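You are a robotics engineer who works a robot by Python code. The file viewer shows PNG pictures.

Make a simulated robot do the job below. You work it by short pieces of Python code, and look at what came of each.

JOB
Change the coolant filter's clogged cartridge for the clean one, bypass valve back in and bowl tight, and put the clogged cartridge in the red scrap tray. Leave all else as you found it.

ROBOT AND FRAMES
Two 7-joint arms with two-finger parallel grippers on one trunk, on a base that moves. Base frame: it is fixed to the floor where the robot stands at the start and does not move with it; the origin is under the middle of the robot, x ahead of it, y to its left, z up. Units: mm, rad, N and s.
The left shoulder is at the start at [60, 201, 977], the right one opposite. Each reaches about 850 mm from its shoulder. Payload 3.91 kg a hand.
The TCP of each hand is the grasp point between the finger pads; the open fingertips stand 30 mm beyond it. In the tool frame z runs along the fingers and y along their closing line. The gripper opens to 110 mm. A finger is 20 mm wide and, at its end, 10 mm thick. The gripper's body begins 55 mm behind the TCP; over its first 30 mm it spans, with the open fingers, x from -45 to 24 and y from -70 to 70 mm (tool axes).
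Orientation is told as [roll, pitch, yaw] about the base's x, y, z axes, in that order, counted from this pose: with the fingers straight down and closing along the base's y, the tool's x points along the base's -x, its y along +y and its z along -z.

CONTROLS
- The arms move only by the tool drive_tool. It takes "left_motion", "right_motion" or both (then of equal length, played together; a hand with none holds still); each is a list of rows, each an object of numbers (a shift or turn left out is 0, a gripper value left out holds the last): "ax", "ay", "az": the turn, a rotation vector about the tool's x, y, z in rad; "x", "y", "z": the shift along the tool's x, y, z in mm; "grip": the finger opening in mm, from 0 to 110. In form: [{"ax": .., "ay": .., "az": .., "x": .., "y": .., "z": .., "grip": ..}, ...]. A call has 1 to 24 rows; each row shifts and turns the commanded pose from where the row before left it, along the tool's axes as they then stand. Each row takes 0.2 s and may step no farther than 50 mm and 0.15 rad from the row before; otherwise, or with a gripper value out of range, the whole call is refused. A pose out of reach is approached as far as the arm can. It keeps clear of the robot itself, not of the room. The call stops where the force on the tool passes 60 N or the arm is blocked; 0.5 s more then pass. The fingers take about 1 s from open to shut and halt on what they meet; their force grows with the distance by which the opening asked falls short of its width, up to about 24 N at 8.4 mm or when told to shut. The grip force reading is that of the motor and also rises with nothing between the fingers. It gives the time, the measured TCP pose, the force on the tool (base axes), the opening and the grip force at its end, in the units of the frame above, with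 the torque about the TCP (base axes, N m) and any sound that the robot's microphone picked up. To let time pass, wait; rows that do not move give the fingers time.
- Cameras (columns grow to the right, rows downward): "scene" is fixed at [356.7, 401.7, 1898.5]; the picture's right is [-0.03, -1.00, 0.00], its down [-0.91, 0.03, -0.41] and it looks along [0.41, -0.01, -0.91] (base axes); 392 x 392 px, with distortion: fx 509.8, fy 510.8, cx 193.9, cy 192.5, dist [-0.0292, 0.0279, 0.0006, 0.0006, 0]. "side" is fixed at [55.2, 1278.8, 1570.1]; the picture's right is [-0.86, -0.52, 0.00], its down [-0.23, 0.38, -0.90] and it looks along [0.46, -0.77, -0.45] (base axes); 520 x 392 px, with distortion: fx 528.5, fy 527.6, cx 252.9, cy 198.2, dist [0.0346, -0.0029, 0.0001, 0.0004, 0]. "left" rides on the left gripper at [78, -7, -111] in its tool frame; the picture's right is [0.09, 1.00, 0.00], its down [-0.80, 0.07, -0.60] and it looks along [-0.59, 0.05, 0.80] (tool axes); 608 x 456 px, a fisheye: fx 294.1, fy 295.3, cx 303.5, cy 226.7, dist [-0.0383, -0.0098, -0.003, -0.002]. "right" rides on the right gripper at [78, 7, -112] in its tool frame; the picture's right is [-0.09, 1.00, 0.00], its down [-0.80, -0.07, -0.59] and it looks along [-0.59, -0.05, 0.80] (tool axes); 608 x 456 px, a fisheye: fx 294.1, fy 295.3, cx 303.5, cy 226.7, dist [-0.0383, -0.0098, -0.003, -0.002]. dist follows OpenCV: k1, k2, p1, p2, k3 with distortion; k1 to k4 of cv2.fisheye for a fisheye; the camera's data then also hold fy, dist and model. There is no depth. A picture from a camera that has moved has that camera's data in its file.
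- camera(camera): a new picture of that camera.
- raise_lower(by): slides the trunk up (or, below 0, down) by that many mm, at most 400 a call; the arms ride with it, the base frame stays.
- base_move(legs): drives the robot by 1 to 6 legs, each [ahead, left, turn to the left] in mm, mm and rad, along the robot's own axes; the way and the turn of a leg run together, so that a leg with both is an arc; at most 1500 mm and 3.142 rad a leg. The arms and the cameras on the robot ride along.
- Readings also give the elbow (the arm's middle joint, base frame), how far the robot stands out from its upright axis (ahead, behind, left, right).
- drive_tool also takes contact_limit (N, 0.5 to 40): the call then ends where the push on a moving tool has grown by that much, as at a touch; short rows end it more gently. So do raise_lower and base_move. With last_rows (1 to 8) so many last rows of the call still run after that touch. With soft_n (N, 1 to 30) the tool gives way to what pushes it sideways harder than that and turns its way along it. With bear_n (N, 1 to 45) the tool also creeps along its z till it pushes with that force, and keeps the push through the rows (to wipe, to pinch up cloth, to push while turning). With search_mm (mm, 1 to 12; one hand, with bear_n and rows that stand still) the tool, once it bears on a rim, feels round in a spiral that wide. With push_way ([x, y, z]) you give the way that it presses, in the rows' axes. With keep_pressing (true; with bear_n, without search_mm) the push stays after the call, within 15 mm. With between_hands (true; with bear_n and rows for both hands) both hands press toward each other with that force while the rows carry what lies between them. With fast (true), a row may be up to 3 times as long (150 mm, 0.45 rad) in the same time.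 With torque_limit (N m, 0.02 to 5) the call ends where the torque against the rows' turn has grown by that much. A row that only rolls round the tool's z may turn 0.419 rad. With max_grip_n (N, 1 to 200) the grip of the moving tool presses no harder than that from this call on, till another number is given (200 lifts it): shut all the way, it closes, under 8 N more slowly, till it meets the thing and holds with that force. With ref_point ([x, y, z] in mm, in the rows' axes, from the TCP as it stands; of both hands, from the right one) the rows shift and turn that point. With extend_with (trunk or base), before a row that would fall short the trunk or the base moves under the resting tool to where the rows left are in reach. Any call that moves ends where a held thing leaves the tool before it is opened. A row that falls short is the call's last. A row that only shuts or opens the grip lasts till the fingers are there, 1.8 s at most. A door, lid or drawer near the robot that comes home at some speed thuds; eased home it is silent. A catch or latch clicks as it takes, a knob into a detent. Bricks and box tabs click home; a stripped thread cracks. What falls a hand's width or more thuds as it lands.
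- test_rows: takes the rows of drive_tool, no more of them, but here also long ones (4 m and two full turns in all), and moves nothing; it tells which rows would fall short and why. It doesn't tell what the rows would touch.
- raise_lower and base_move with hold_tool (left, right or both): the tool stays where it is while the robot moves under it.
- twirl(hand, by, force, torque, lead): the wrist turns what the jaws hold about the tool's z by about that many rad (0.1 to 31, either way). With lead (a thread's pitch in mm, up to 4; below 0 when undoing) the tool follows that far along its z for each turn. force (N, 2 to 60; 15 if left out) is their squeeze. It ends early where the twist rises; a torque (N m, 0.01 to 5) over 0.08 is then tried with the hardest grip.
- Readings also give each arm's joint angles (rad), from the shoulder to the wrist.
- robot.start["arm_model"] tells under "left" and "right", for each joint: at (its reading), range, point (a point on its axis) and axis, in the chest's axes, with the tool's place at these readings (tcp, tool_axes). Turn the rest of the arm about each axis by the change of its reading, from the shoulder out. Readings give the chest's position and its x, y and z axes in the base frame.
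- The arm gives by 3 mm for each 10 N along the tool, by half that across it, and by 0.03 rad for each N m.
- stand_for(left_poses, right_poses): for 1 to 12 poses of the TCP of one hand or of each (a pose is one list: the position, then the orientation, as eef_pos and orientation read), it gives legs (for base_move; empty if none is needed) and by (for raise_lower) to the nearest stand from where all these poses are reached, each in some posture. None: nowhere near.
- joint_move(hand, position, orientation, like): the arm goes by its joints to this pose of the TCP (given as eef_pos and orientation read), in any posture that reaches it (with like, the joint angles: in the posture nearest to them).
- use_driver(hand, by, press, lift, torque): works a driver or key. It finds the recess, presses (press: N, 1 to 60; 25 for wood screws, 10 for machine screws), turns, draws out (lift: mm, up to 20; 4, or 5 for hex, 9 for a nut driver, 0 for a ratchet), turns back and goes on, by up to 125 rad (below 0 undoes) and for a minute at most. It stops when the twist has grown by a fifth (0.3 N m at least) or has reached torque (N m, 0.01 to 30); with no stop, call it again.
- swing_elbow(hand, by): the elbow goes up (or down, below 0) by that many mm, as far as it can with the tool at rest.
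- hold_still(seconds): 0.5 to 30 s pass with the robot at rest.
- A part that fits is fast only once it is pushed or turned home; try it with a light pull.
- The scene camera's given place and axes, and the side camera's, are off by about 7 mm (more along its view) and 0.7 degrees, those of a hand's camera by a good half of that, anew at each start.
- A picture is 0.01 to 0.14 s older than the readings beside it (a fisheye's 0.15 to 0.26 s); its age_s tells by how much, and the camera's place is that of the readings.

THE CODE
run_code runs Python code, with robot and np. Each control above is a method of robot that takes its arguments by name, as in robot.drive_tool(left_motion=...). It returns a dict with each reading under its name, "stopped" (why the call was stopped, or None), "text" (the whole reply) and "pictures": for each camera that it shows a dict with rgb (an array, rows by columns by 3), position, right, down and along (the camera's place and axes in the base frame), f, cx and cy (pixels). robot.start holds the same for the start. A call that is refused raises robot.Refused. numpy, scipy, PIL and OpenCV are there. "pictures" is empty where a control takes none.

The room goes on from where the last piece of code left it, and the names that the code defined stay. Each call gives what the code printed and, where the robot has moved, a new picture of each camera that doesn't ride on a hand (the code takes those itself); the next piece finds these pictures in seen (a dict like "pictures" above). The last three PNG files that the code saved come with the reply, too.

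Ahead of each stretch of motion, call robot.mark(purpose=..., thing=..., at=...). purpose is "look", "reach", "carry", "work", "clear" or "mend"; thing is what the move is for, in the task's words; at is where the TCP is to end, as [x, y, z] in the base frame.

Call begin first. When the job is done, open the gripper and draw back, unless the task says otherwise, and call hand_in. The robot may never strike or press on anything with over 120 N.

Request:
begin()

```text
The code runs in /workdir/runs/start0.
clock: 0.0
left_eef_pos: [348.2, 278.9, 1218.0]
left_orientation: [0.001, 0.001, -0.002]
left_wrist_force: [0.0, 0.2, 0.1]
left_torque: [-0.03, 0.02, 0.01]
left_opening: 110.1
left_grasp_force: 0.0
left_joint angles: [-0.079, 0.017, 0.204, 1.199, -0.375, 2.0, 0.138]
left_elbow: [70.1, 315.6, 1294.3]
right_eef_pos: [443.3, -50.4, 1156.7]
right_orientation: [0.002, 0.0, 0.002]
right_wrist_force: [-0.1, -0.2, -0.6]
right_torque: [-0.02, 0.02, 0.0]
right_opening: 110.3
right_grasp_force: 0.1
right_joint angles: [-0.895, 0.517, -0.483, 1.049, -0.084, 1.78, 0.436]
right_elbow: [164.3, -179.6, 1298.2]
trunk travel left (down, up): [-421.0, 169.0]
robot x, y, heading: [-2.2, -1.4, -0.0]
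stands out: [492.0, 287.0, 386.0, 298.0]
chest position: [1.4, 1.7, 975.8]
chest axes: [[1.0, 0.0, -0.0014], [0.0, 1.0, -0.0006], [0.0014, 0.0006, 1.0]]
at 0 s; pictures: scene, side
```

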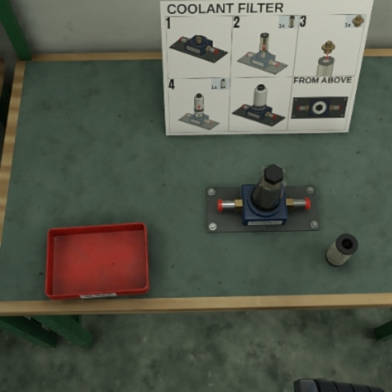

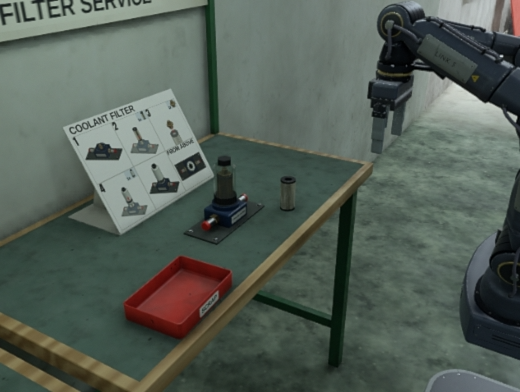

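```python
from PIL import Image
import cv2
print(robot.start.keys())
print(robot.start['arm_model'])
P = robot.start['pictures']
for k in P: print(k, {a:b for a,b in P[k].items() if a!='rgb'})
def save(img,name,box=None,s=1):
    im=Image.fromarray(np.asarray(img).astype(np.uint8))
    if box: im=im.crop(box)
    if s!=1: im=im.resize((int(im.width*s),int(im.height*s)),Image.LANCZOS)
    im.save(name)
save(P['scene']['rgb'],'a.png',(150,0,380,145),5)
save(P['scene']['rgb'],'b.png',(190,150,380,280),6)
save(P['side']['rgb'],'c.png',(50,80,320,260),4)
```

```text
dict_keys(['stopped', 'text', 'clock', 'left_eef_pos', 'left_orientation', 'left_wrist_force', 'left_torque', 'left_opening', 'left_grasp_force', 'left_joint angles', 'left_elbow', 'right_eef_pos', 'right_orientation', 'right_wrist_force', 'right_torque', 'right_opening', 'right_grasp_force', 'right_joint angles', 'right_elbow', 'trunk travel left (down, up)', 'robot x, y, heading', 'stands out', 'chest position', 'chest axes', 'pictures', 'arm_model'])
{'left': {'at': [-0.07837, 0.01693, 0.20455, 1.19869, -0.37455, 1.9998, 0.1384], 'range': [[-2.25147, 2.25147], [-1.46608, 2.05949], [-2.56563, 2.56563], [0.03491, 2.6529], [-2.86234, 2.86234], [-2.00713, 2.00713], [-3.00197, 3.00197]], 'point': [[58.9, 145.7, -150.8], [58.7, 200.8, 0.4], [60.2, 235.4, 95.7], [63.9, 316.0, 318.1], [153.8, 303.5, 359.8], [344.7, 276.9, 448.4], [344.8, 276.9, 378.4]], 'axis': [[-0.0013, 0.3423, 0.9396], [0.0788, 0.9367, -0.3411], [-0.0155, -0.341, -0.9399], [0.2796, 0.9011, -0.3315], [-0.9, 0.1256, -0.4175], [0.1378, 0.9905, 0.0009], [-0.0018, -0.0007, 1.0]], 'slides': [False, False, False, False, False, False, False], 'tcp': [345.1, 277.0, 243.4], 'tool_axes': [[-1.0, -0.0001, -0.0018], [-0.0001, 1.0, 0.0007], [0.0018, 0.0007, -1.0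]]}, 'right': {'at': [-0.895, 0.51592, -0.48346, 1.04964, -0.08447, 1.78024, 0.43633], 'range': [[-2.25147, 2.25147], [-1.46608, 2.05949], [-2.56563, 2.56563], [0.03491, 2.6529], [-2.86234, 2.86234], [-2.00713, 2.00713], [-3.00197, 3.00197]], 'point': [[58.9, -146.7, -151.0], [58.7, -202.0, 0.2], [89.8, -195.7, 96.5], [162.5, -180.8, 321.1], [251.0, -139.5, 342.1], [438.9, -51.7, 386.8], [439.0, -51.6, 316.8]], 'axis': [[0.0013, 0.3435, -0.9392], [-0.7805, 0.5874, 0.2138], [0.3073, 0.0627, 0.9496], [-0.438, 0.8952, 0.0826], [0.8857, 0.4139, 0.2104], [-0.4234, 0.9059, 0.0001], [0.0023, 0.0012, -1.0]], 'slides': [False, False, False, False, False, False, False], 'tcp': [439.3, -51.5, 181.8], 'tool_axes': [[-1.0, -0.0009, -0.0023], [-0.0009, 1.0, 0.0012], [0.0023, 0.0012, -1.0]]}}
scene {'position': array([ 356.7,  401.7, 1898.5]), 'right': array([-0.0279, -0.9996,  0.    ]), 'down': array([-0.9105,  0.0255, -0.4127]), 'along': array([ 0.4126, -0.0115, -0.9109]), 'f': 509.8, 'cx': 193.9, 'cy': 192.5, 'fy': 510.8, 'dist': array([-0.0292,  0.0279,  0.0006,  0.0006,  0.    ]), 'model': 'radial', 'age_s': 0.067}
right {'position': array([ 364.5,  -41.3, 1268.3]), 'right': array([ 8.770e-02,  9.961e-01, -2.000e-04]), 'down': array([ 0.8015, -0.0704,  0.5939]), 'along': array([ 0.5915, -0.0523, -0.8045]), 'f': 294.1, 'cx': 303.5, 'cy': 226.7, 'fy': 295.3, 'dist': array([-0.0383, -0.0098, -0.003 , -0.002 ]), 'model': 'fisheye', 'age_s': 0.198}
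left {'position': array([ 269.7,  271.3, 1329.2]), 'right': array([-8.780e-02,  9.961e-01,  4.000e-04]), 'down': array([0.8011, 0.0704, 0.5945]), 'along': array([ 0.5921,  0.0526, -0.8041]), 'f': 294.1, 'cx': 303.5, 'cy': 226.7, 'fy': 295.3, 'dist': array([-0.0383, -0.0098, -0.003 , -0.002 ]), 'model': 'fisheye', 'age_s': 0.157}
side {'position': array([  55.2, 1278.8, 1570.1]), 'right': array([-0.8552, -0.5183,  0.    ]), 'down': array([-0.2312,  0.3815, -0.895 ]), 'along': array([ 0.4639, -0.7654, -0.4461]), 'f': 528.5, 'cx': 252.9, 'cy': 198.2, 'fy': 527.6, 'dist': array([ 0.0346, -0.0029,  0.0001,  0.0004,  0.    ]), 'model': 'radial', 'age_s': 0.044}
at 0 s; pictures: a.png, b.png, c.png
```

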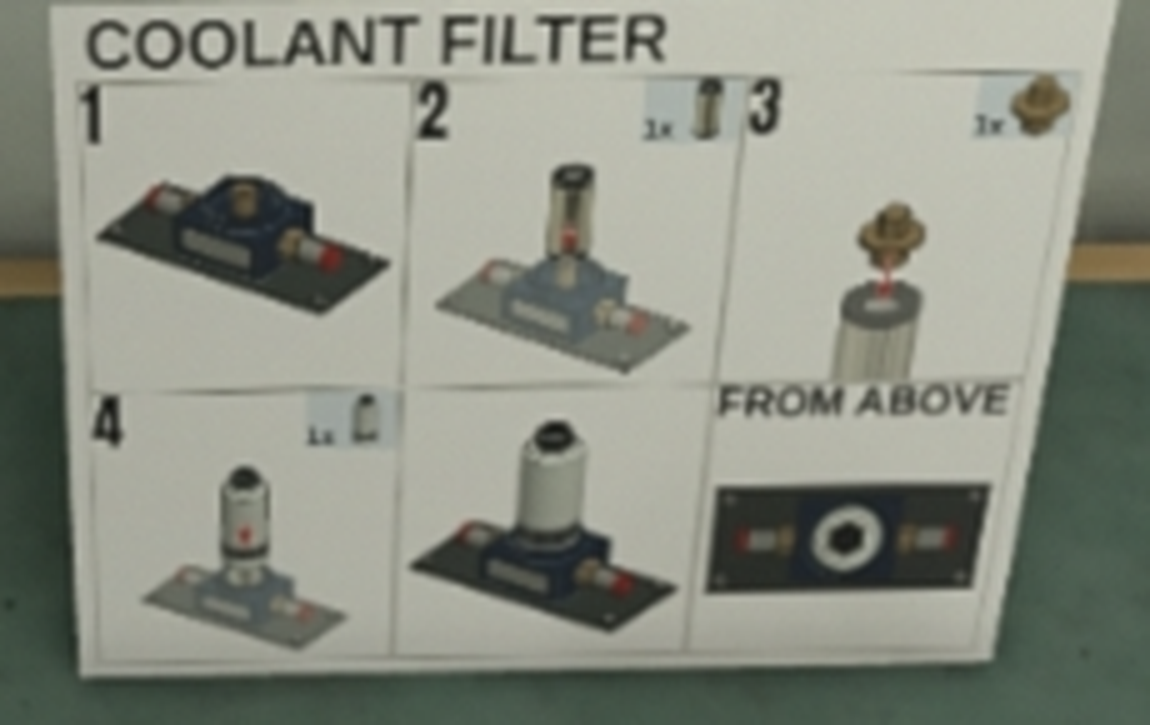

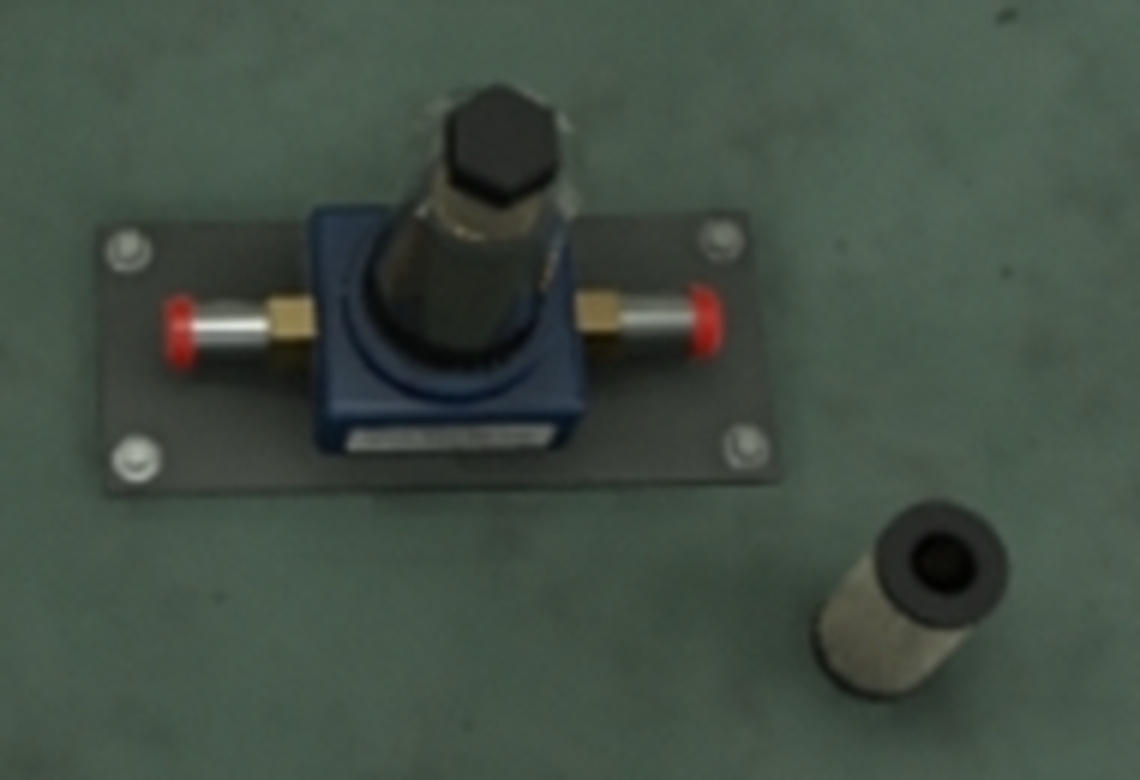

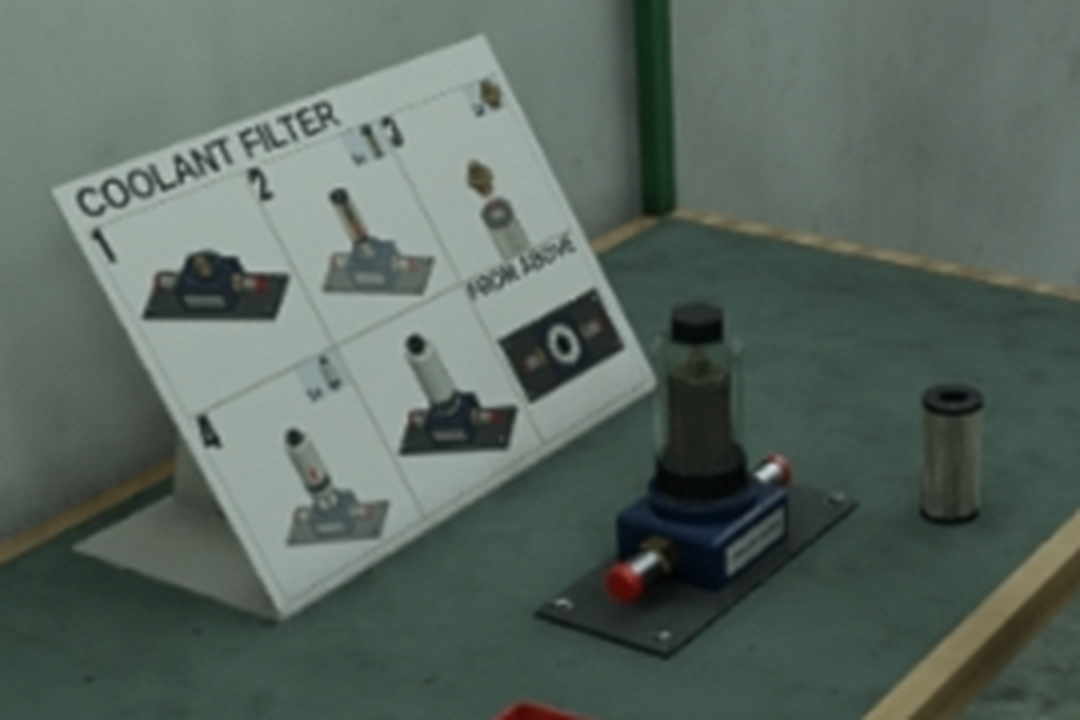

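```python
def ray(c,u,v):
    K=np.array([[c['f'],0,c['cx']],[0,c['fy'],c['cy']],[0,0,1.]])
    p=np.array([[[u,v]]],float)
    if c['model']=='fisheye':
        q=cv2.fisheye.undistortPoints(p,K,np.array(c['dist']).reshape(4,1))[0,0]
    else:
        q=cv2.undistortPoints(p,K,np.array(c['dist']))[0,0]
    d=q[0]*np.array(c['right'])+q[1]*np.array(c['down'])+np.array(c['along'])
    return np.array(c['position'],float), d/np.linalg.norm(d)
def proj(c,X):
    X=np.atleast_2d(np.array(X,float))-np.array(c['position'])
    Rm=np.array([c['right'],c['down'],c['along']],float)
    Y=X@Rm.T
    K=np.array([[c['f'],0,c['cx']],[0,c['fy'],c['cy']],[0,0,1.]])
    if c['model']=='fisheye':
        p,_=cv2.fisheye.projectPoints(Y.reshape(-1,1,3),np.zeros(3),np.zeros(3),K,np.array(c['dist']).reshape(4,1))
    else:
        p,_=cv2.projectPoints(Y.reshape(-1,1,3),np.zeros(3),np.zeros(3),K,np.array(c['dist']))
    return p.reshape(-1,2)
def tri(*rs):
    A=np.zeros((3,3));b=np.zeros(3)
    for o,d in rs:
        M=np.eye(3)-np.outer(d,d);A+=M;b+=M@o
    X=np.linalg.solve(A,b)
    return X.round(1),[round(float(np.linalg.norm(np.cross(X-o,d))),1) for o,d in rs]
def onz(c,u,v,z):
    o,d=ray(c,u,v);return (o+d*(z-o[2])/d[2]).round(1)
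S=P['scene'];D=P['side']
def sb(x,y): return (190+(x+.5)/6-.5,150+(y+.5)/6-.5)
def sc(x,y): return (50+(x+.5)/4-.5,80+(y+.5)/4-.5)
for n,a,b in [('hex top',(502,140),(698,312)),('clean top',(942,563),(953,397)),('plate near left',(105,494),(667,656)),('plate near right',(779,482),(858,504)),('plate far left',(98,226),(535,613)),('bolt NL',(136,457),(663,636)),('bolt FL',(128,248),(563,603)),('bolt NR',(746,444),(838,498))]:
    print(n,tri(ray(S,*sb(*a)),ray(D,*sc(*b))))
for n,a,b in [('tray',(47.5,228),(124,303)),('tray',(147,223),(183,256)),('tray',(148,290),(232,272)),('tray',(46,296),(179,325))]:
    print(n,tri(ray(S,*a),ray(D,*b)))
save(P['left']['rgb'],'a.png',None,2)
save(P['right']['rgb'],'b.png',None,2)
save(P['side']['rgb'],'c.png',(180,140,310,250),8)
```

```text
hex top (array([ 770. ,  243.9, 1060.9]), [1.4, 1.4])
clean top (array([659.8, 100.2, 971.4]), [2.1, 2.1])
plate near left (array([721.4, 362.1, 881.8]), [3.8, 3.8])
plate near right (array([720. , 124.8, 883.6]), [2.3, 2.3])
plate far left (array([826. , 360.6, 880.6]), [3.6, 3.6])
bolt NL (array([732.6, 350.7, 887.2]), [4.1, 4.1])
bolt FL (array([812.6, 349.8, 887.3]), [4.9, 4.9])
bolt NR (array([730.9, 136.3, 890.8]), [3.3, 3.3])
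tray (array([722. , 687.8, 916.5]), [8.4, 8.4])
tray (array([731. , 485.4, 911.3]), [6.6, 6.6])
tray (array([593.9, 483.6, 913.1]), [3.1, 3.1])
tray (array([585.5, 681.2, 913.3]), [5.0, 5.0])
at 0 s; pictures: a.png, b.png, c.png
```

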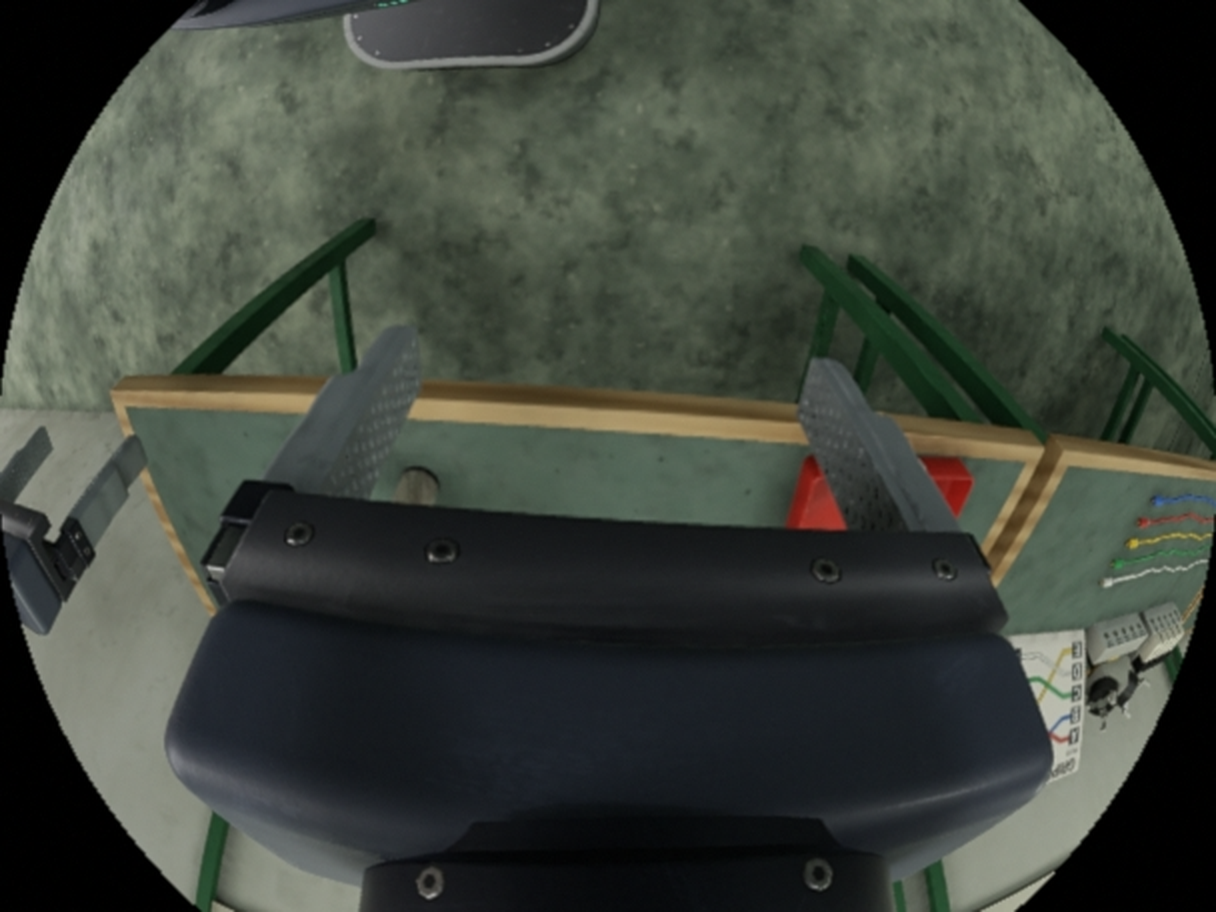

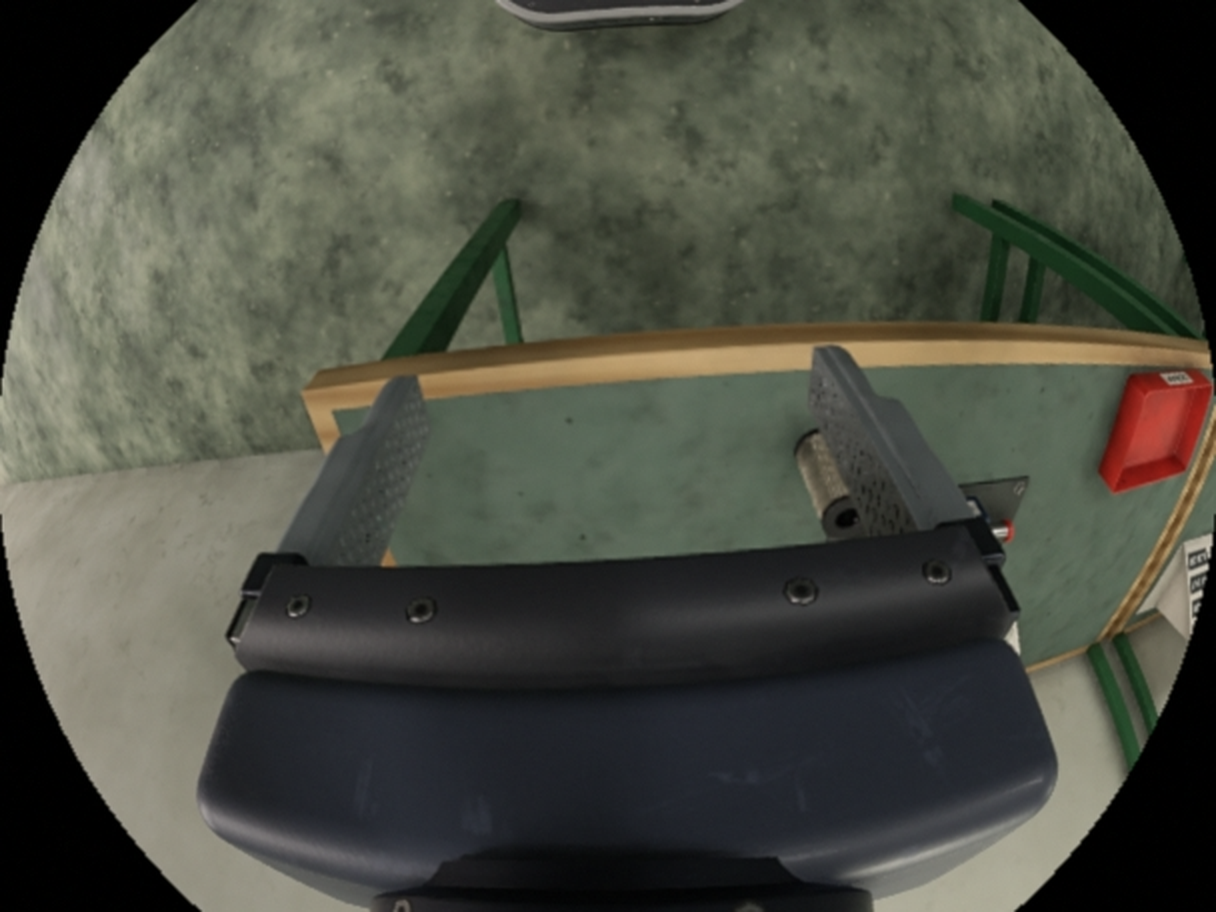

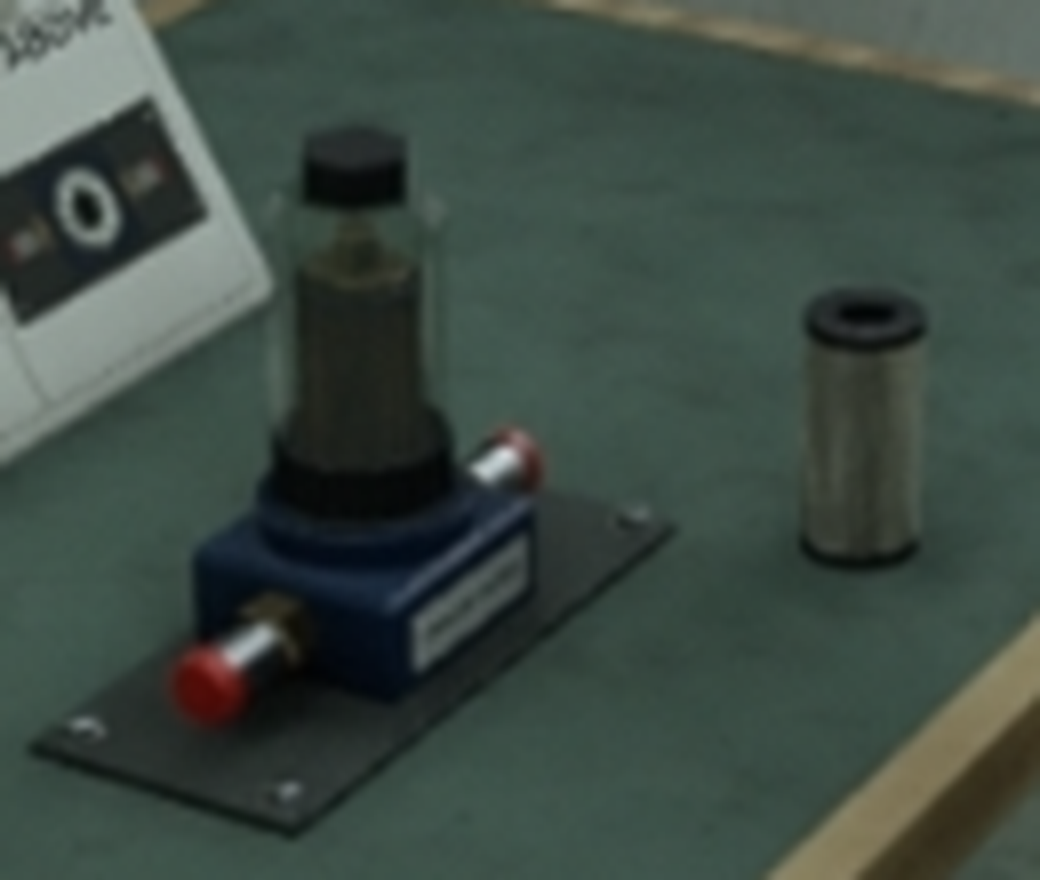

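```python
from scipy.spatial.transform import Rotation as Rot
R0=np.diag([-1.,1,-1])
def o2R(o): return Rot.from_euler('xyz',o).as_matrix()@R0
def R2o(R): return Rot.from_matrix(R@R0.T).as_euler('xyz')
AM=robot.start['arm_model']
def fk(h,q,full=False):
    m=AM[h];T=np.eye(4);pts=[]
    for i in range(7):
        p=np.array(m['point'][i]);a=np.array(m['axis'][i]);a/=np.linalg.norm(a)
        pts.append((T@np.r_[p,1])[:3])
        Ri=Rot.from_rotvec(a*(q[i]-m['at'][i])).as_matrix()
        Ti=np.eye(4);Ti[:3,:3]=Ri;Ti[:3,3]=p-Ri@p
        T=T@Ti
    p=(T@np.r_[m['tcp'],1])[:3];R=T[:3,:3]@np.array(m['tool_axes']).T
    return (p,R,pts) if full else (p,R)
from scipy.optimize import least_squares
def ik(h,p,R,chest,q0=None,w=0.5):
    m=AM[h];rg=np.array(m['range']);q0=np.clip(np.array(m['at'] if q0 is None else q0),rg[:,0]+.02,rg[:,1]-.02)
    def f(q):
        pp,RR=fk(h,q)
        return np.r_[pp+chest-p,200*Rot.from_matrix(RR@R.T).as_rotvec(),w*(q-q0)]
    s=least_squares(f,q0,bounds=(rg[:,0],rg[:,1]))
    return s.x.round(2),round(np.linalg.norm(s.fun[:6]),1),(fk(h,s.x,True)[2][3]+chest).round()
print('edge',onz(S,200,311,880),onz(S,10,315,880),onz(S,380,306,880))
print('card',onz(S,166,135,880),onz(S,349,132,880),tri(ray(S,160,1),ray(D,63,127)))
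for ch in ([200,240,1125],[200,240,1050],[160,240,1125],[200,300,1125]):
    print(ch)
    for h,p,y in [('left',[771,243,1060],0),('left',[771,243,1200],0),('left',[660,580,960],0),('left',[660,100,960],0),('left',[780,440,1010],0),('right',[771,243,1050],0),('right',[600,-100,1150],0)]:
        print('  ',h,p,ik(h,np.array(p,float),o2R([0,0,y]),np.array(ch,float)))
print(robot.stand_for(left_poses=[[771,243,1060,0,0,0],[771,243,1200,0,0,0],[660,580,960,0,0,0],[660,100,960,0,0,0]],right_poses=[[771,243,1050,0,0,0],[771,243,1120,0,0,0]])['text'])
def avg(cam,n=6):
    a=[robot.camera(camera=cam)['pictures'][cam] for _ in range(n)]
    c=dict(a[-1]);c['rgb']=np.mean([x['rgb'].astype(float) for x in a],0);return c
S0=avg('scene');D0=avg('side')
def gam(im,g=0.7): return 255*(np.clip(im,0,255)/255.)**g
save(gam(D0['rgb']),'a.png',None,2)
save(gam(S0['rgb']),'b.png',(235,155,305,230),14)
save(gam(D0['rgb']),'c.png',(195,148,260,232),13)
```

```text
edge [559.9 384.  880. ] [561.8 761.6 880. ] [559.2  23.9 880. ]
card [965.5 449.3 880. ] [962.1  24.3 880. ] (array([1113.3,  446.6, 1141.3]), [1.9, 1.9])
[200, 240, 1125]
   left [771, 243, 1060] (array([-0.35,  0.97,  0.15,  1.03, -0.45,  1.34,  0.6 ]), np.float64(0.0), array([ 521.,  414., 1337.]))
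   left [771, 243, 1200] (array([-0.45,  0.94,  0.17,  0.65, -0.43,  1.74,  0.53]), np.float64(0.0), array([ 505.,  397., 1353.]))
   left [660, 580, 960] (array([ 0.34,  0.56,  0.07,  1.71, -0.51,  0.84,  0.06]), np.float64(0.0), array([ 429.,  594., 1374.]))
   left [660, 100, 960] (array([-0.63,  1.13,  0.12,  1.25, -0.44,  1.04,  0.97]), np.float64(0.0), array([ 506.,  322., 1322.]))
   left [780, 440, 1010] (array([ 0.01,  0.82,  0.13,  1.24, -0.49,  1.16,  0.29]), np.float64(0.0), array([ 506.,  523., 1340.]))
   right [771, 243, 1050] (array([-0.62,  1.02, -0.4 ,  1.02,  0.02,  1.27,  0.37]), np.float64(0.0), array([ 493.,  135., 1348.]))
   right [600, -100, 1150] (array([-0.5 ,  0.16, -0.74,  1.68, -0.24,  1.27, -0.16]), np.float64(0.0), array([ 306.,  -52., 1448.]))
[200, 240, 1050]
   left [771, 243, 1060] (array([-0.4 ,  0.93,  0.17,  0.87, -0.44,  1.53,  0.57]), np.float64(0.0), array([ 508.,  411., 1276.]))
   left [771, 243, 1200] (array([-0.58,  1.05, -0.37,  0.23, -0.01,  2.01,  0.37]), np.float64(6.0), array([ 503.,  347., 1264.]))
   left [660, 580, 960] (array([ 0.28,  0.43,  0.08,  1.66, -0.44,  1.03,  0.01]), np.float64(0.0), array([ 393.,  583., 1326.]))
   left [660, 100, 960] (array([-0.65,  1.03,  0.16,  1.19, -0.42,  1.21,  0.95]), np.float64(0.0), array([ 489.,  337., 1275.]))
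   left [780, 440, 1010] (array([-0.03,  0.74,  0.15,  1.14, -0.46,  1.34,  0.27]), np.float64(0.0), array([ 487.,  520., 1287.]))
   right [771, 243, 1050] (array([-0.64,  0.97, -0.41,  0.88,  0.01,  1.47,  0.37]), np.float64(0.0), array([ 482.,  130., 1287.]))
   right [600, -100, 1150] (array([-0.58,  0.12, -0.73,  1.49, -0.27,  1.51, -0.14]), np.float64(0.0), array([ 291.,  -57., 1373.]))
[160, 240, 1125]
   left [771, 243, 1060] (array([-0.35,  1.1 ,  0.15,  0.77, -0.45,  1.44,  0.52]), np.float64(0.0), array([ 502.,  396., 1304.]))
   left [771, 243, 1200] (array([-0.47,  1.24,  0.12,  0.06, -0.46,  1.99,  0.36]), np.float64(0.1), array([ 504.,  343., 1278.]))
   left [660, 580, 960] (array([ 0.32,  0.65,  0.09,  1.55, -0.5 ,  0.91,  0.05]), np.float64(0.0), array([ 413.,  594., 1356.]))
   left [660, 100, 960] (array([-0.58,  1.21,  0.13,  1.07, -0.44,  1.13,  0.89]), np.float64(0.0), array([ 482.,  318., 1299.]))
   left [780, 440, 1010] (array([ 0.01,  0.94,  0.13,  1.01, -0.48,  1.25,  0.24]), np.float64(0.0), array([ 492.,  510., 1312.]))
   right [771, 243, 1050] (array([-0.54,  1.15, -0.39,  0.76,  0.03,  1.39,  0.34]), np.float64(0.0), array([ 482.,  139., 1311.]))
   right [600, -100, 1150] (array([-0.41,  0.29, -0.69,  1.54, -0.16,  1.29, -0.21]), np.float64(0.0), array([ 307.,  -37., 1443.]))
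[200, 300, 1125]
   left [771, 243, 1060] (array([-0.45,  1.09,  0.15,  0.87, -0.44,  1.4 ,  0.66]), np.float64(0.0), array([ 528.,  431., 1318.]))
   left [771, 243, 1200] (array([-0.55,  1.11,  0.15,  0.39, -0.43,  1.84,  0.56]), np.float64(0.0), array([ 516.,  402., 1321.]))
   left [660, 580, 960] (array([ 0.21,  0.58,  0.07,  1.77, -0.54,  0.82,  0.24]), np.float64(0.0), array([ 439.,  633., 1379.]))
   left [660, 100, 960] (array([-0.71,  1.27,  0.13,  1.01, -0.41,  1.15,  0.99]), np.float64(0.0), array([ 503.,  338., 1292.]))
   left [780, 440, 1010] (array([-0.09,  0.87,  0.13,  1.22, -0.49,  1.17,  0.4 ]), np.float64(0.0), array([ 516.,  553., 1338.]))
   right [771, 243, 1050] (array([-0.55,  0.93, -0.42,  1.14,  0.  ,  1.22,  0.28]), np.float64(0.0), array([ 489.,  163., 1363.]))
   right [600, -100, 1150] (array([-0.35,  0.2 , -0.78,  1.59, -0.19,  1.28, -0.36]), np.float64(0.0), array([ 320.,    6., 1444.]))
legs: [[300.0, 300.0, 0.0], [0.0, 0.0, -0.262]]
by: 100.0
at 0 s; pictures: scene, side, a.png, b.png, c.png
```

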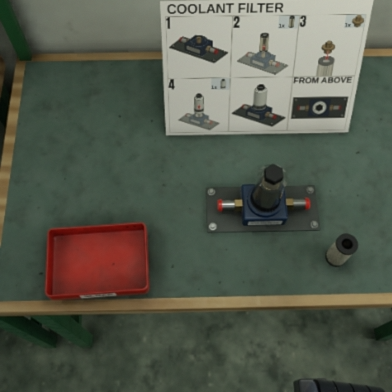

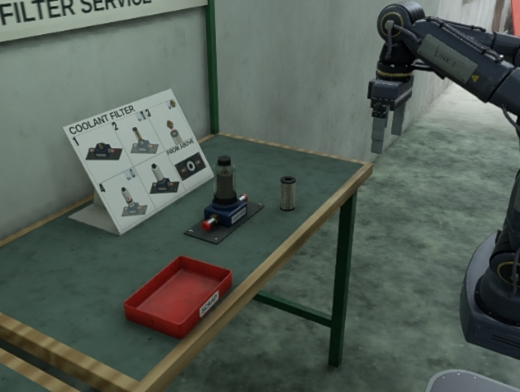

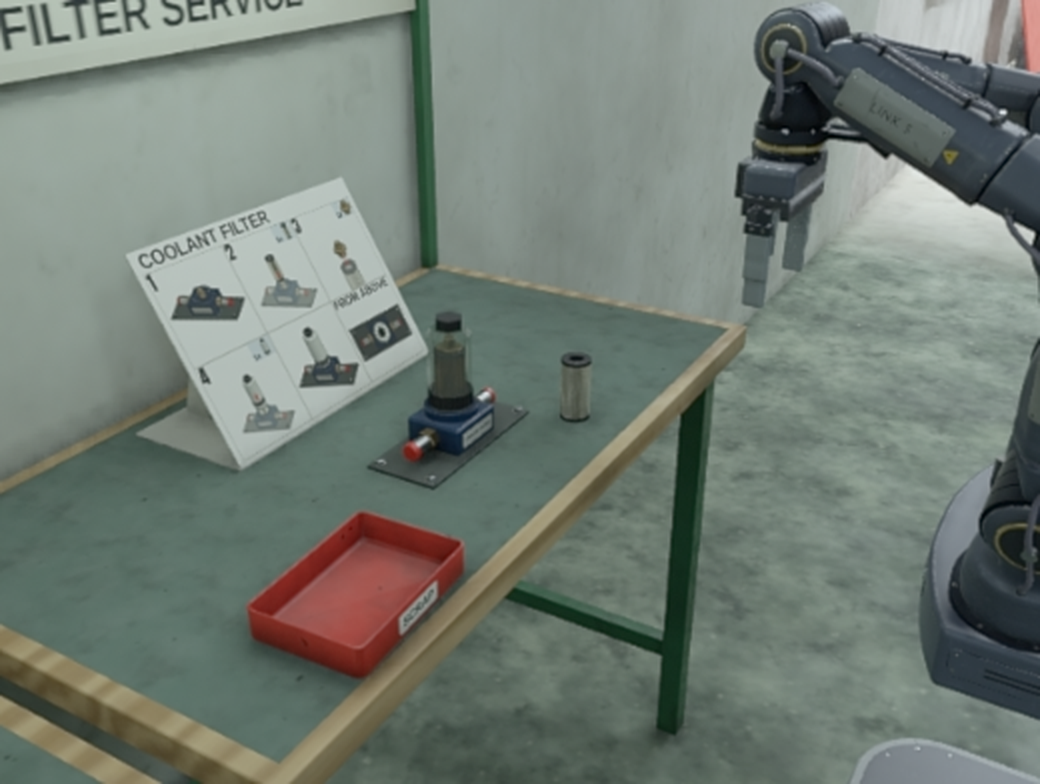

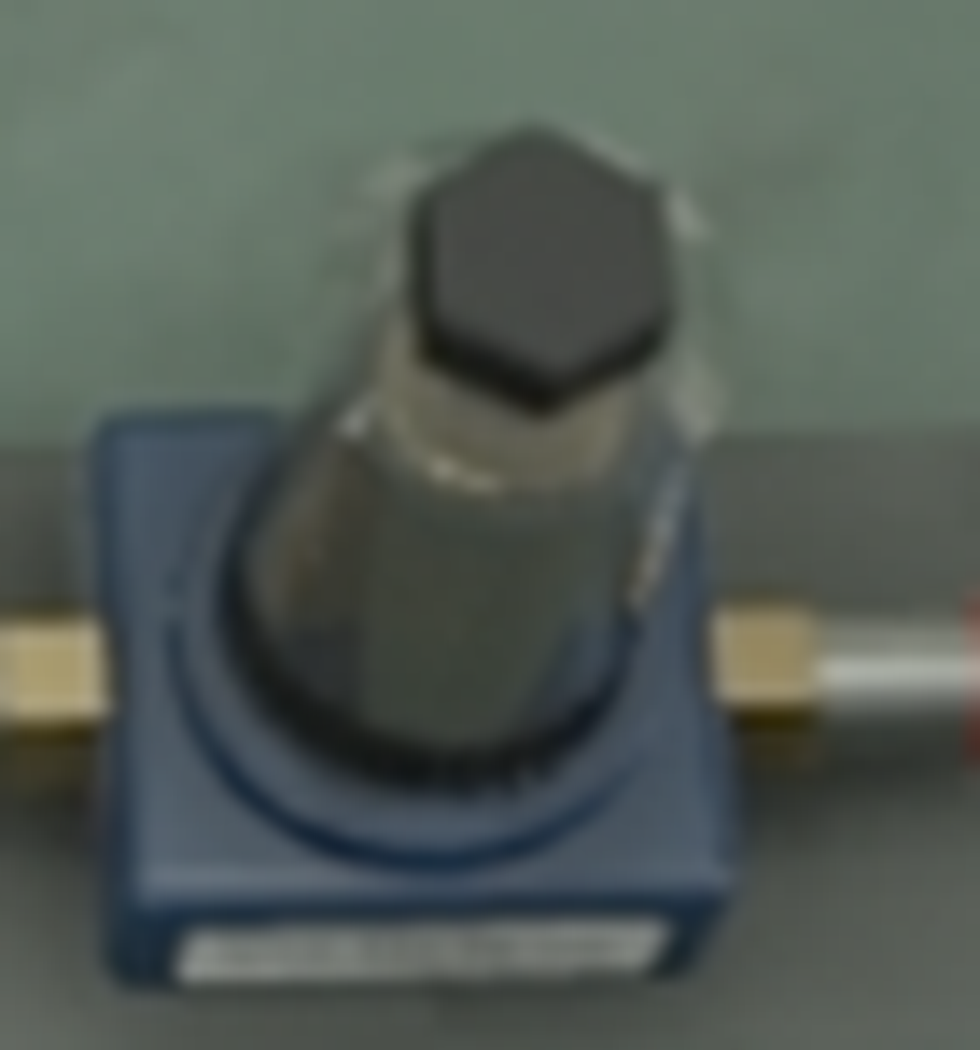

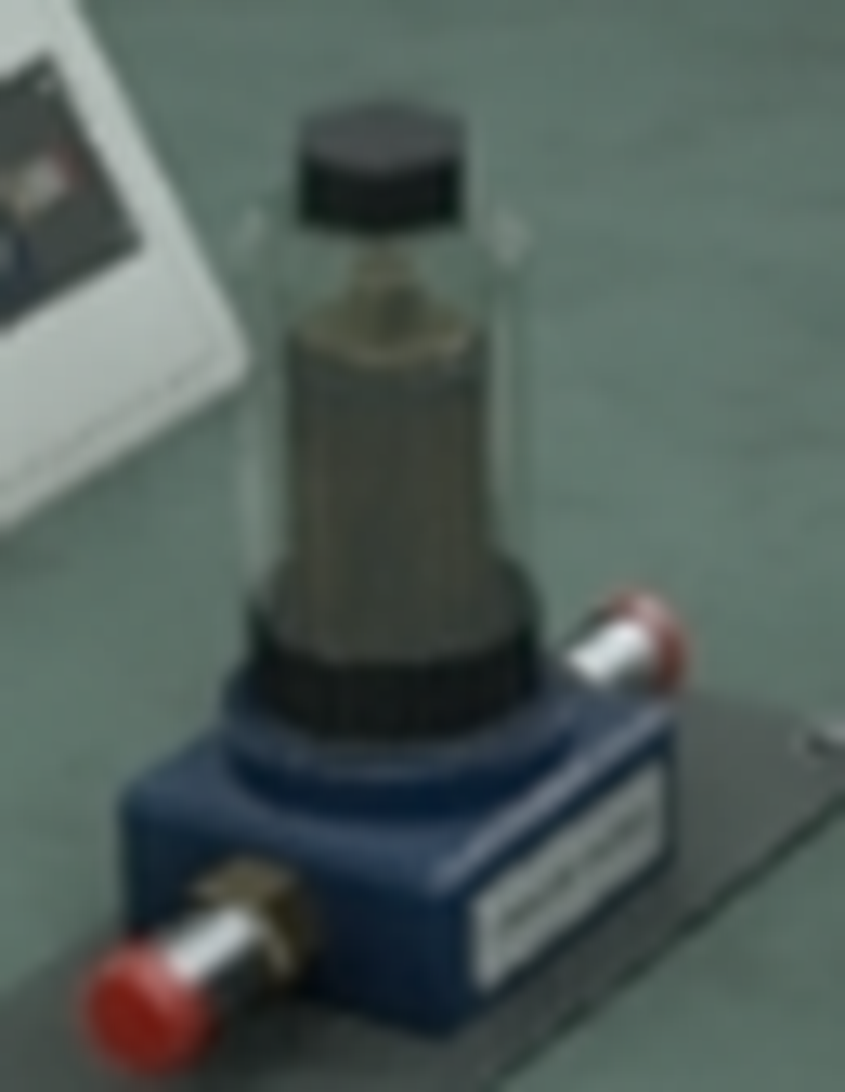

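```python
print([onz(P['left'],240,34,z) for z in (0,200,350)], [onz(P['left'],130,12,z) for z in (700,800)])
LOG=[]
def show(r,h=None):
    global last
    last=r;LOG.append({k:v for k,v in r.items() if k!='pictures'})
    print('stopped:',r['stopped'],'clock',r['clock'])
    for hh in ([h] if h else ['left','right']):
        print(hh,r[hh+'_eef_pos'],r[hh+'_orientation'],'F',r[hh+'_wrist_force'],'T',r[hh+'_torque'],'open',r[hh+'_opening'],r[hh+'_grasp_force'],'q',r[hh+'_joint angles'])
    for k in r:
        if k not in robot.start: print('  ',k,':',r[k])
robot.mark(purpose='reach',thing='filter bowl',at=[683,190,1277])
r=robot.raise_lower(by=120);show(r)
r=robot.base_move(legs=[[240,240,0]]);show(r);print(r['text'])
R1=avg('right',4);L1=avg('left',4)
save(R1['rgb'],'a.png',None,2);save(L1['rgb'],'b.png',None,2)
```

```text
[array([240. ,  -7.5,   0. ]), array([244.5,  34.4, 200. ]), array([247.9,  65.9, 350. ])] [array([ 158.6, -138.8,  700. ]), array([176.3, -73.7, 800. ])]
stopped: None clock 2.0
left [348.7, 279.4, 1337.8] [-0.001, 0.001, -0.002] F [-1.0, -0.4, 0.9] T [0.03, 0.01, -0.01] open 110.1 0.0 q [-0.07, 0.016, 0.209, 1.203, -0.374, 1.998, 0.138]
right [442.4, -50.5, 1276.9] [0.002, 0.001, 0.001] F [0.0, -0.1, -0.1] T [-0.01, 0.0, 0.03] open 110.3 0.1 q [-0.897, 0.517, -0.487, 1.051, -0.084, 1.78, 0.436]
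stopped: None clock 4.6
left [588.4, 521.7, 1338.8] [-0.002, 0.004, -0.007] F [-0.7, -0.1, 0.5] T [-0.02, -0.01, 0.0] open 110.1 0.0 q [-0.072, 0.017, 0.211, 1.199, -0.374, 2.0, 0.138]
right [678.7, 192.4, 1277.2] [-0.001, 0.003, -0.01] F [0.1, -0.4, 0.6] T [0.0, 0.04, -0.01] open 110.3 0.2 q [-0.895, 0.518, -0.485, 1.049, -0.082, 1.78, 0.435]
clock: 4.6
left_eef_pos: [588.4, 521.7, 1338.8]
left_orientation: [-0.002, 0.004, -0.007]
left_wrist_force: [-0.7, -0.1, 0.5]
left_torque: [-0.02, -0.01, 0.0]
left_opening: 110.1
left_grasp_force: 0.0
left_joint angles: [-0.072, 0.017, 0.211, 1.199, -0.374, 2.0, 0.138]
left_elbow: [307.8, 558.1, 1410.7]
right_eef_pos: [678.7, 192.4, 1277.2]
right_orientation: [-0.001, 0.003, -0.01]
right_wrist_force: [0.1, -0.4, 0.6]
right_torque: [0.0, 0.04, -0.01]
right_opening: 110.3
right_grasp_force: 0.2
right_joint angles: [-0.895, 0.518, -0.485, 1.049, -0.082, 1.78, 0.435]
right_elbow: [400.6, 63.1, 1416.8]
trunk travel left (down, up): [-541.0, 49.0]
robot x, y, heading: [239.9, 245.0, -0.009]
stands out: [493.0, 287.0, 387.0, 298.0]
chest position: [239.5, 246.1, 1096.5]
chest axes: [[1.0, -0.0096, -0.0017], [0.0096, 1.0, -0.0009], [0.0017, 0.0009, 1.0]]
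at 5 s; pictures: scene, side, a.png, b.png
```

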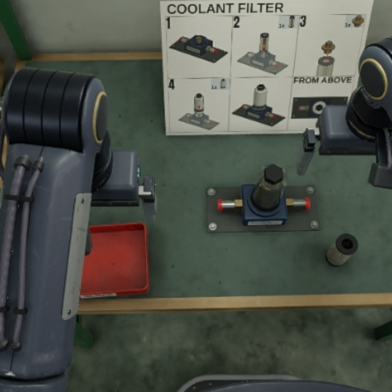

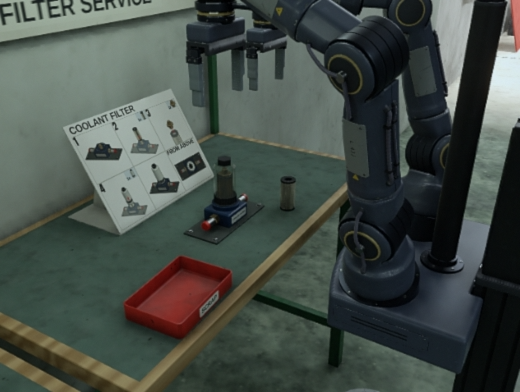

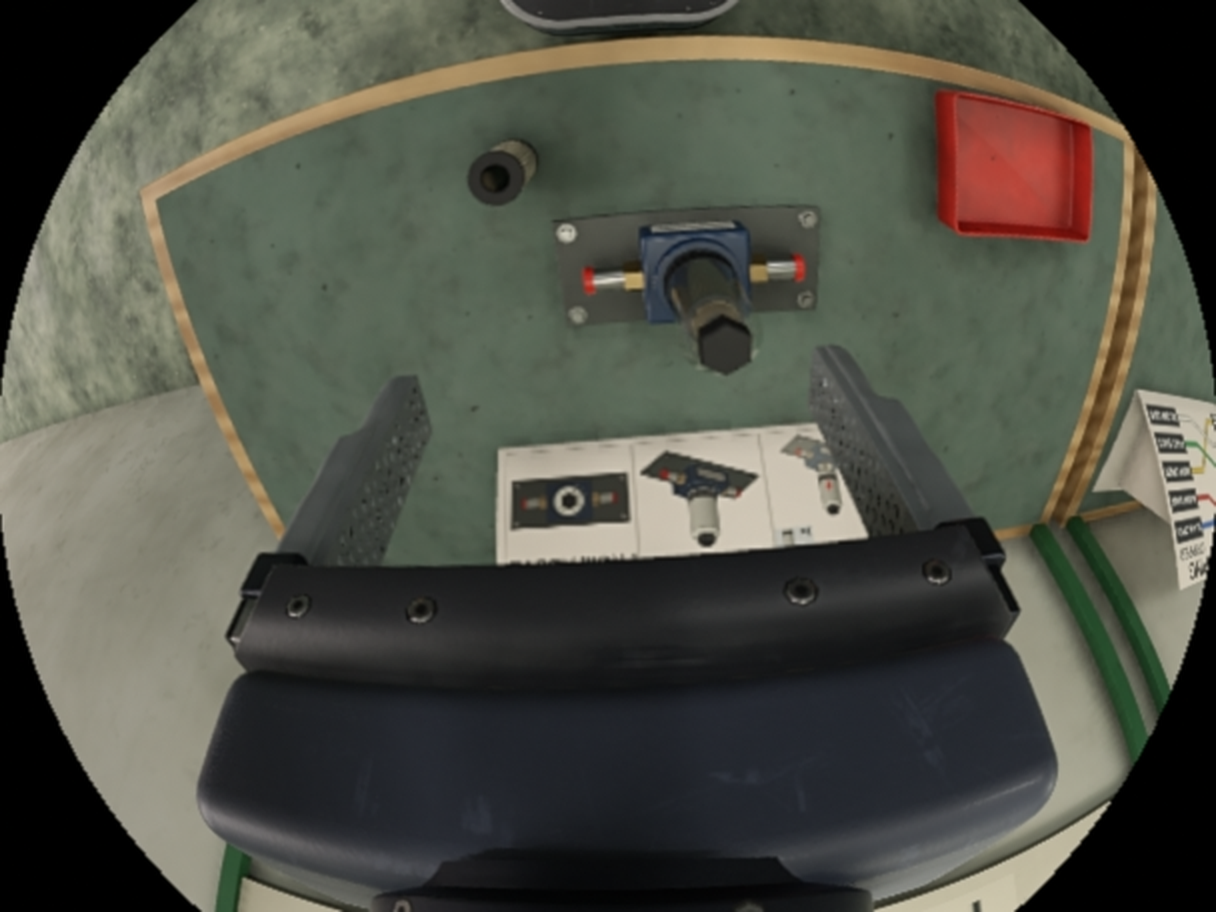

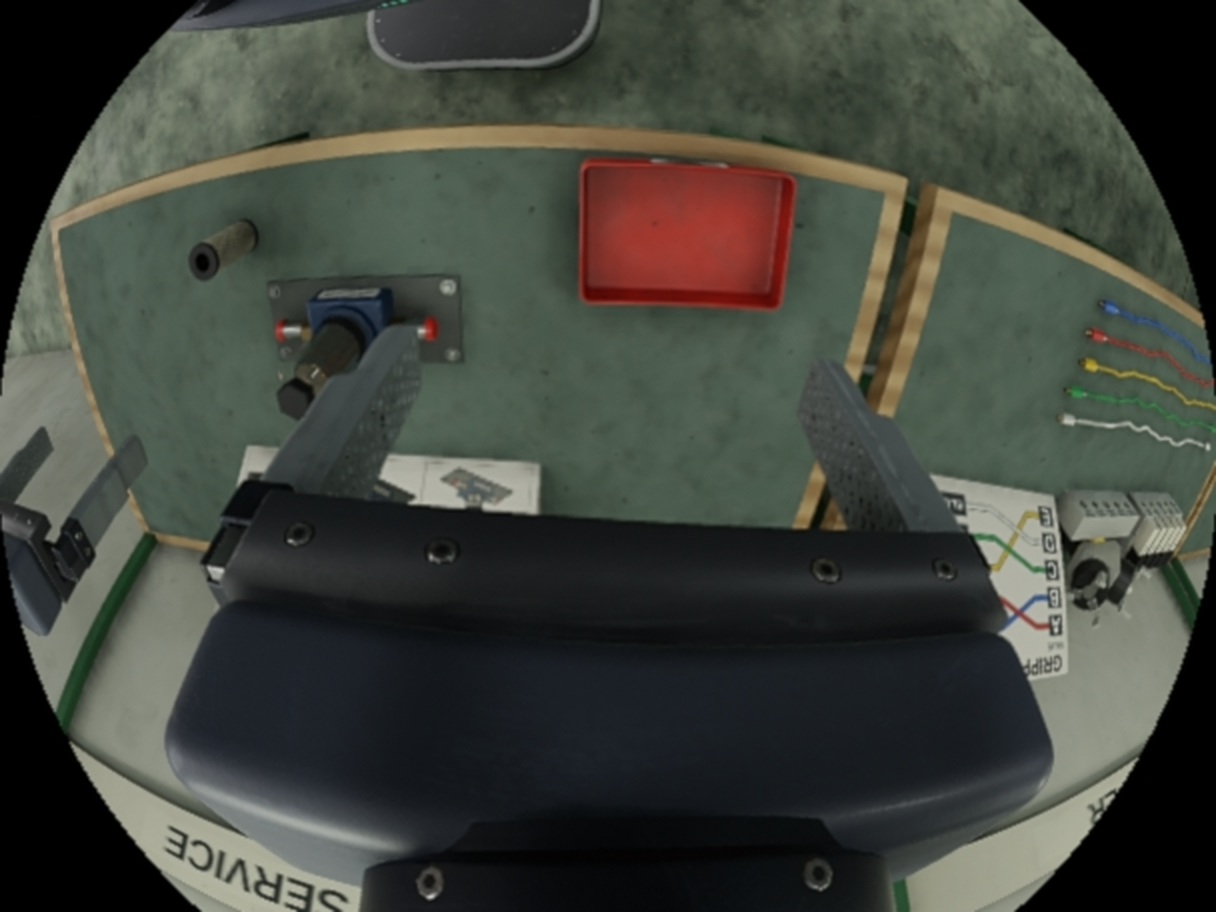

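```python
def pose(r,h): return np.array(r[h+'_eef_pos'],float),o2R(r[h+'_orientation'])
R1['pose']=pose(last,'right');L1['pose']=pose(last,'left')
P['right']['pose']=pose(robot.start,'right');P['left']['pose']=pose(robot.start,'left')
def un(box,s): return lambda x,y:(box[0]+(x+.5)/s-.5,box[1]+(y+.5)/s-.5)
save(gam(R1['rgb']),'a.png',(225,60,425,200),6)
save(gam(L1['rgb']),'b.png',(85,100,245,220),7)
a=gam(R1['rgb'])
im=np.concatenate([a[165:295,125:230],a[165:295,395:500]],1)
save(im,'c.png',None,6)
```

```text
at 5 s; pictures: a.png, b.png, c.png
```

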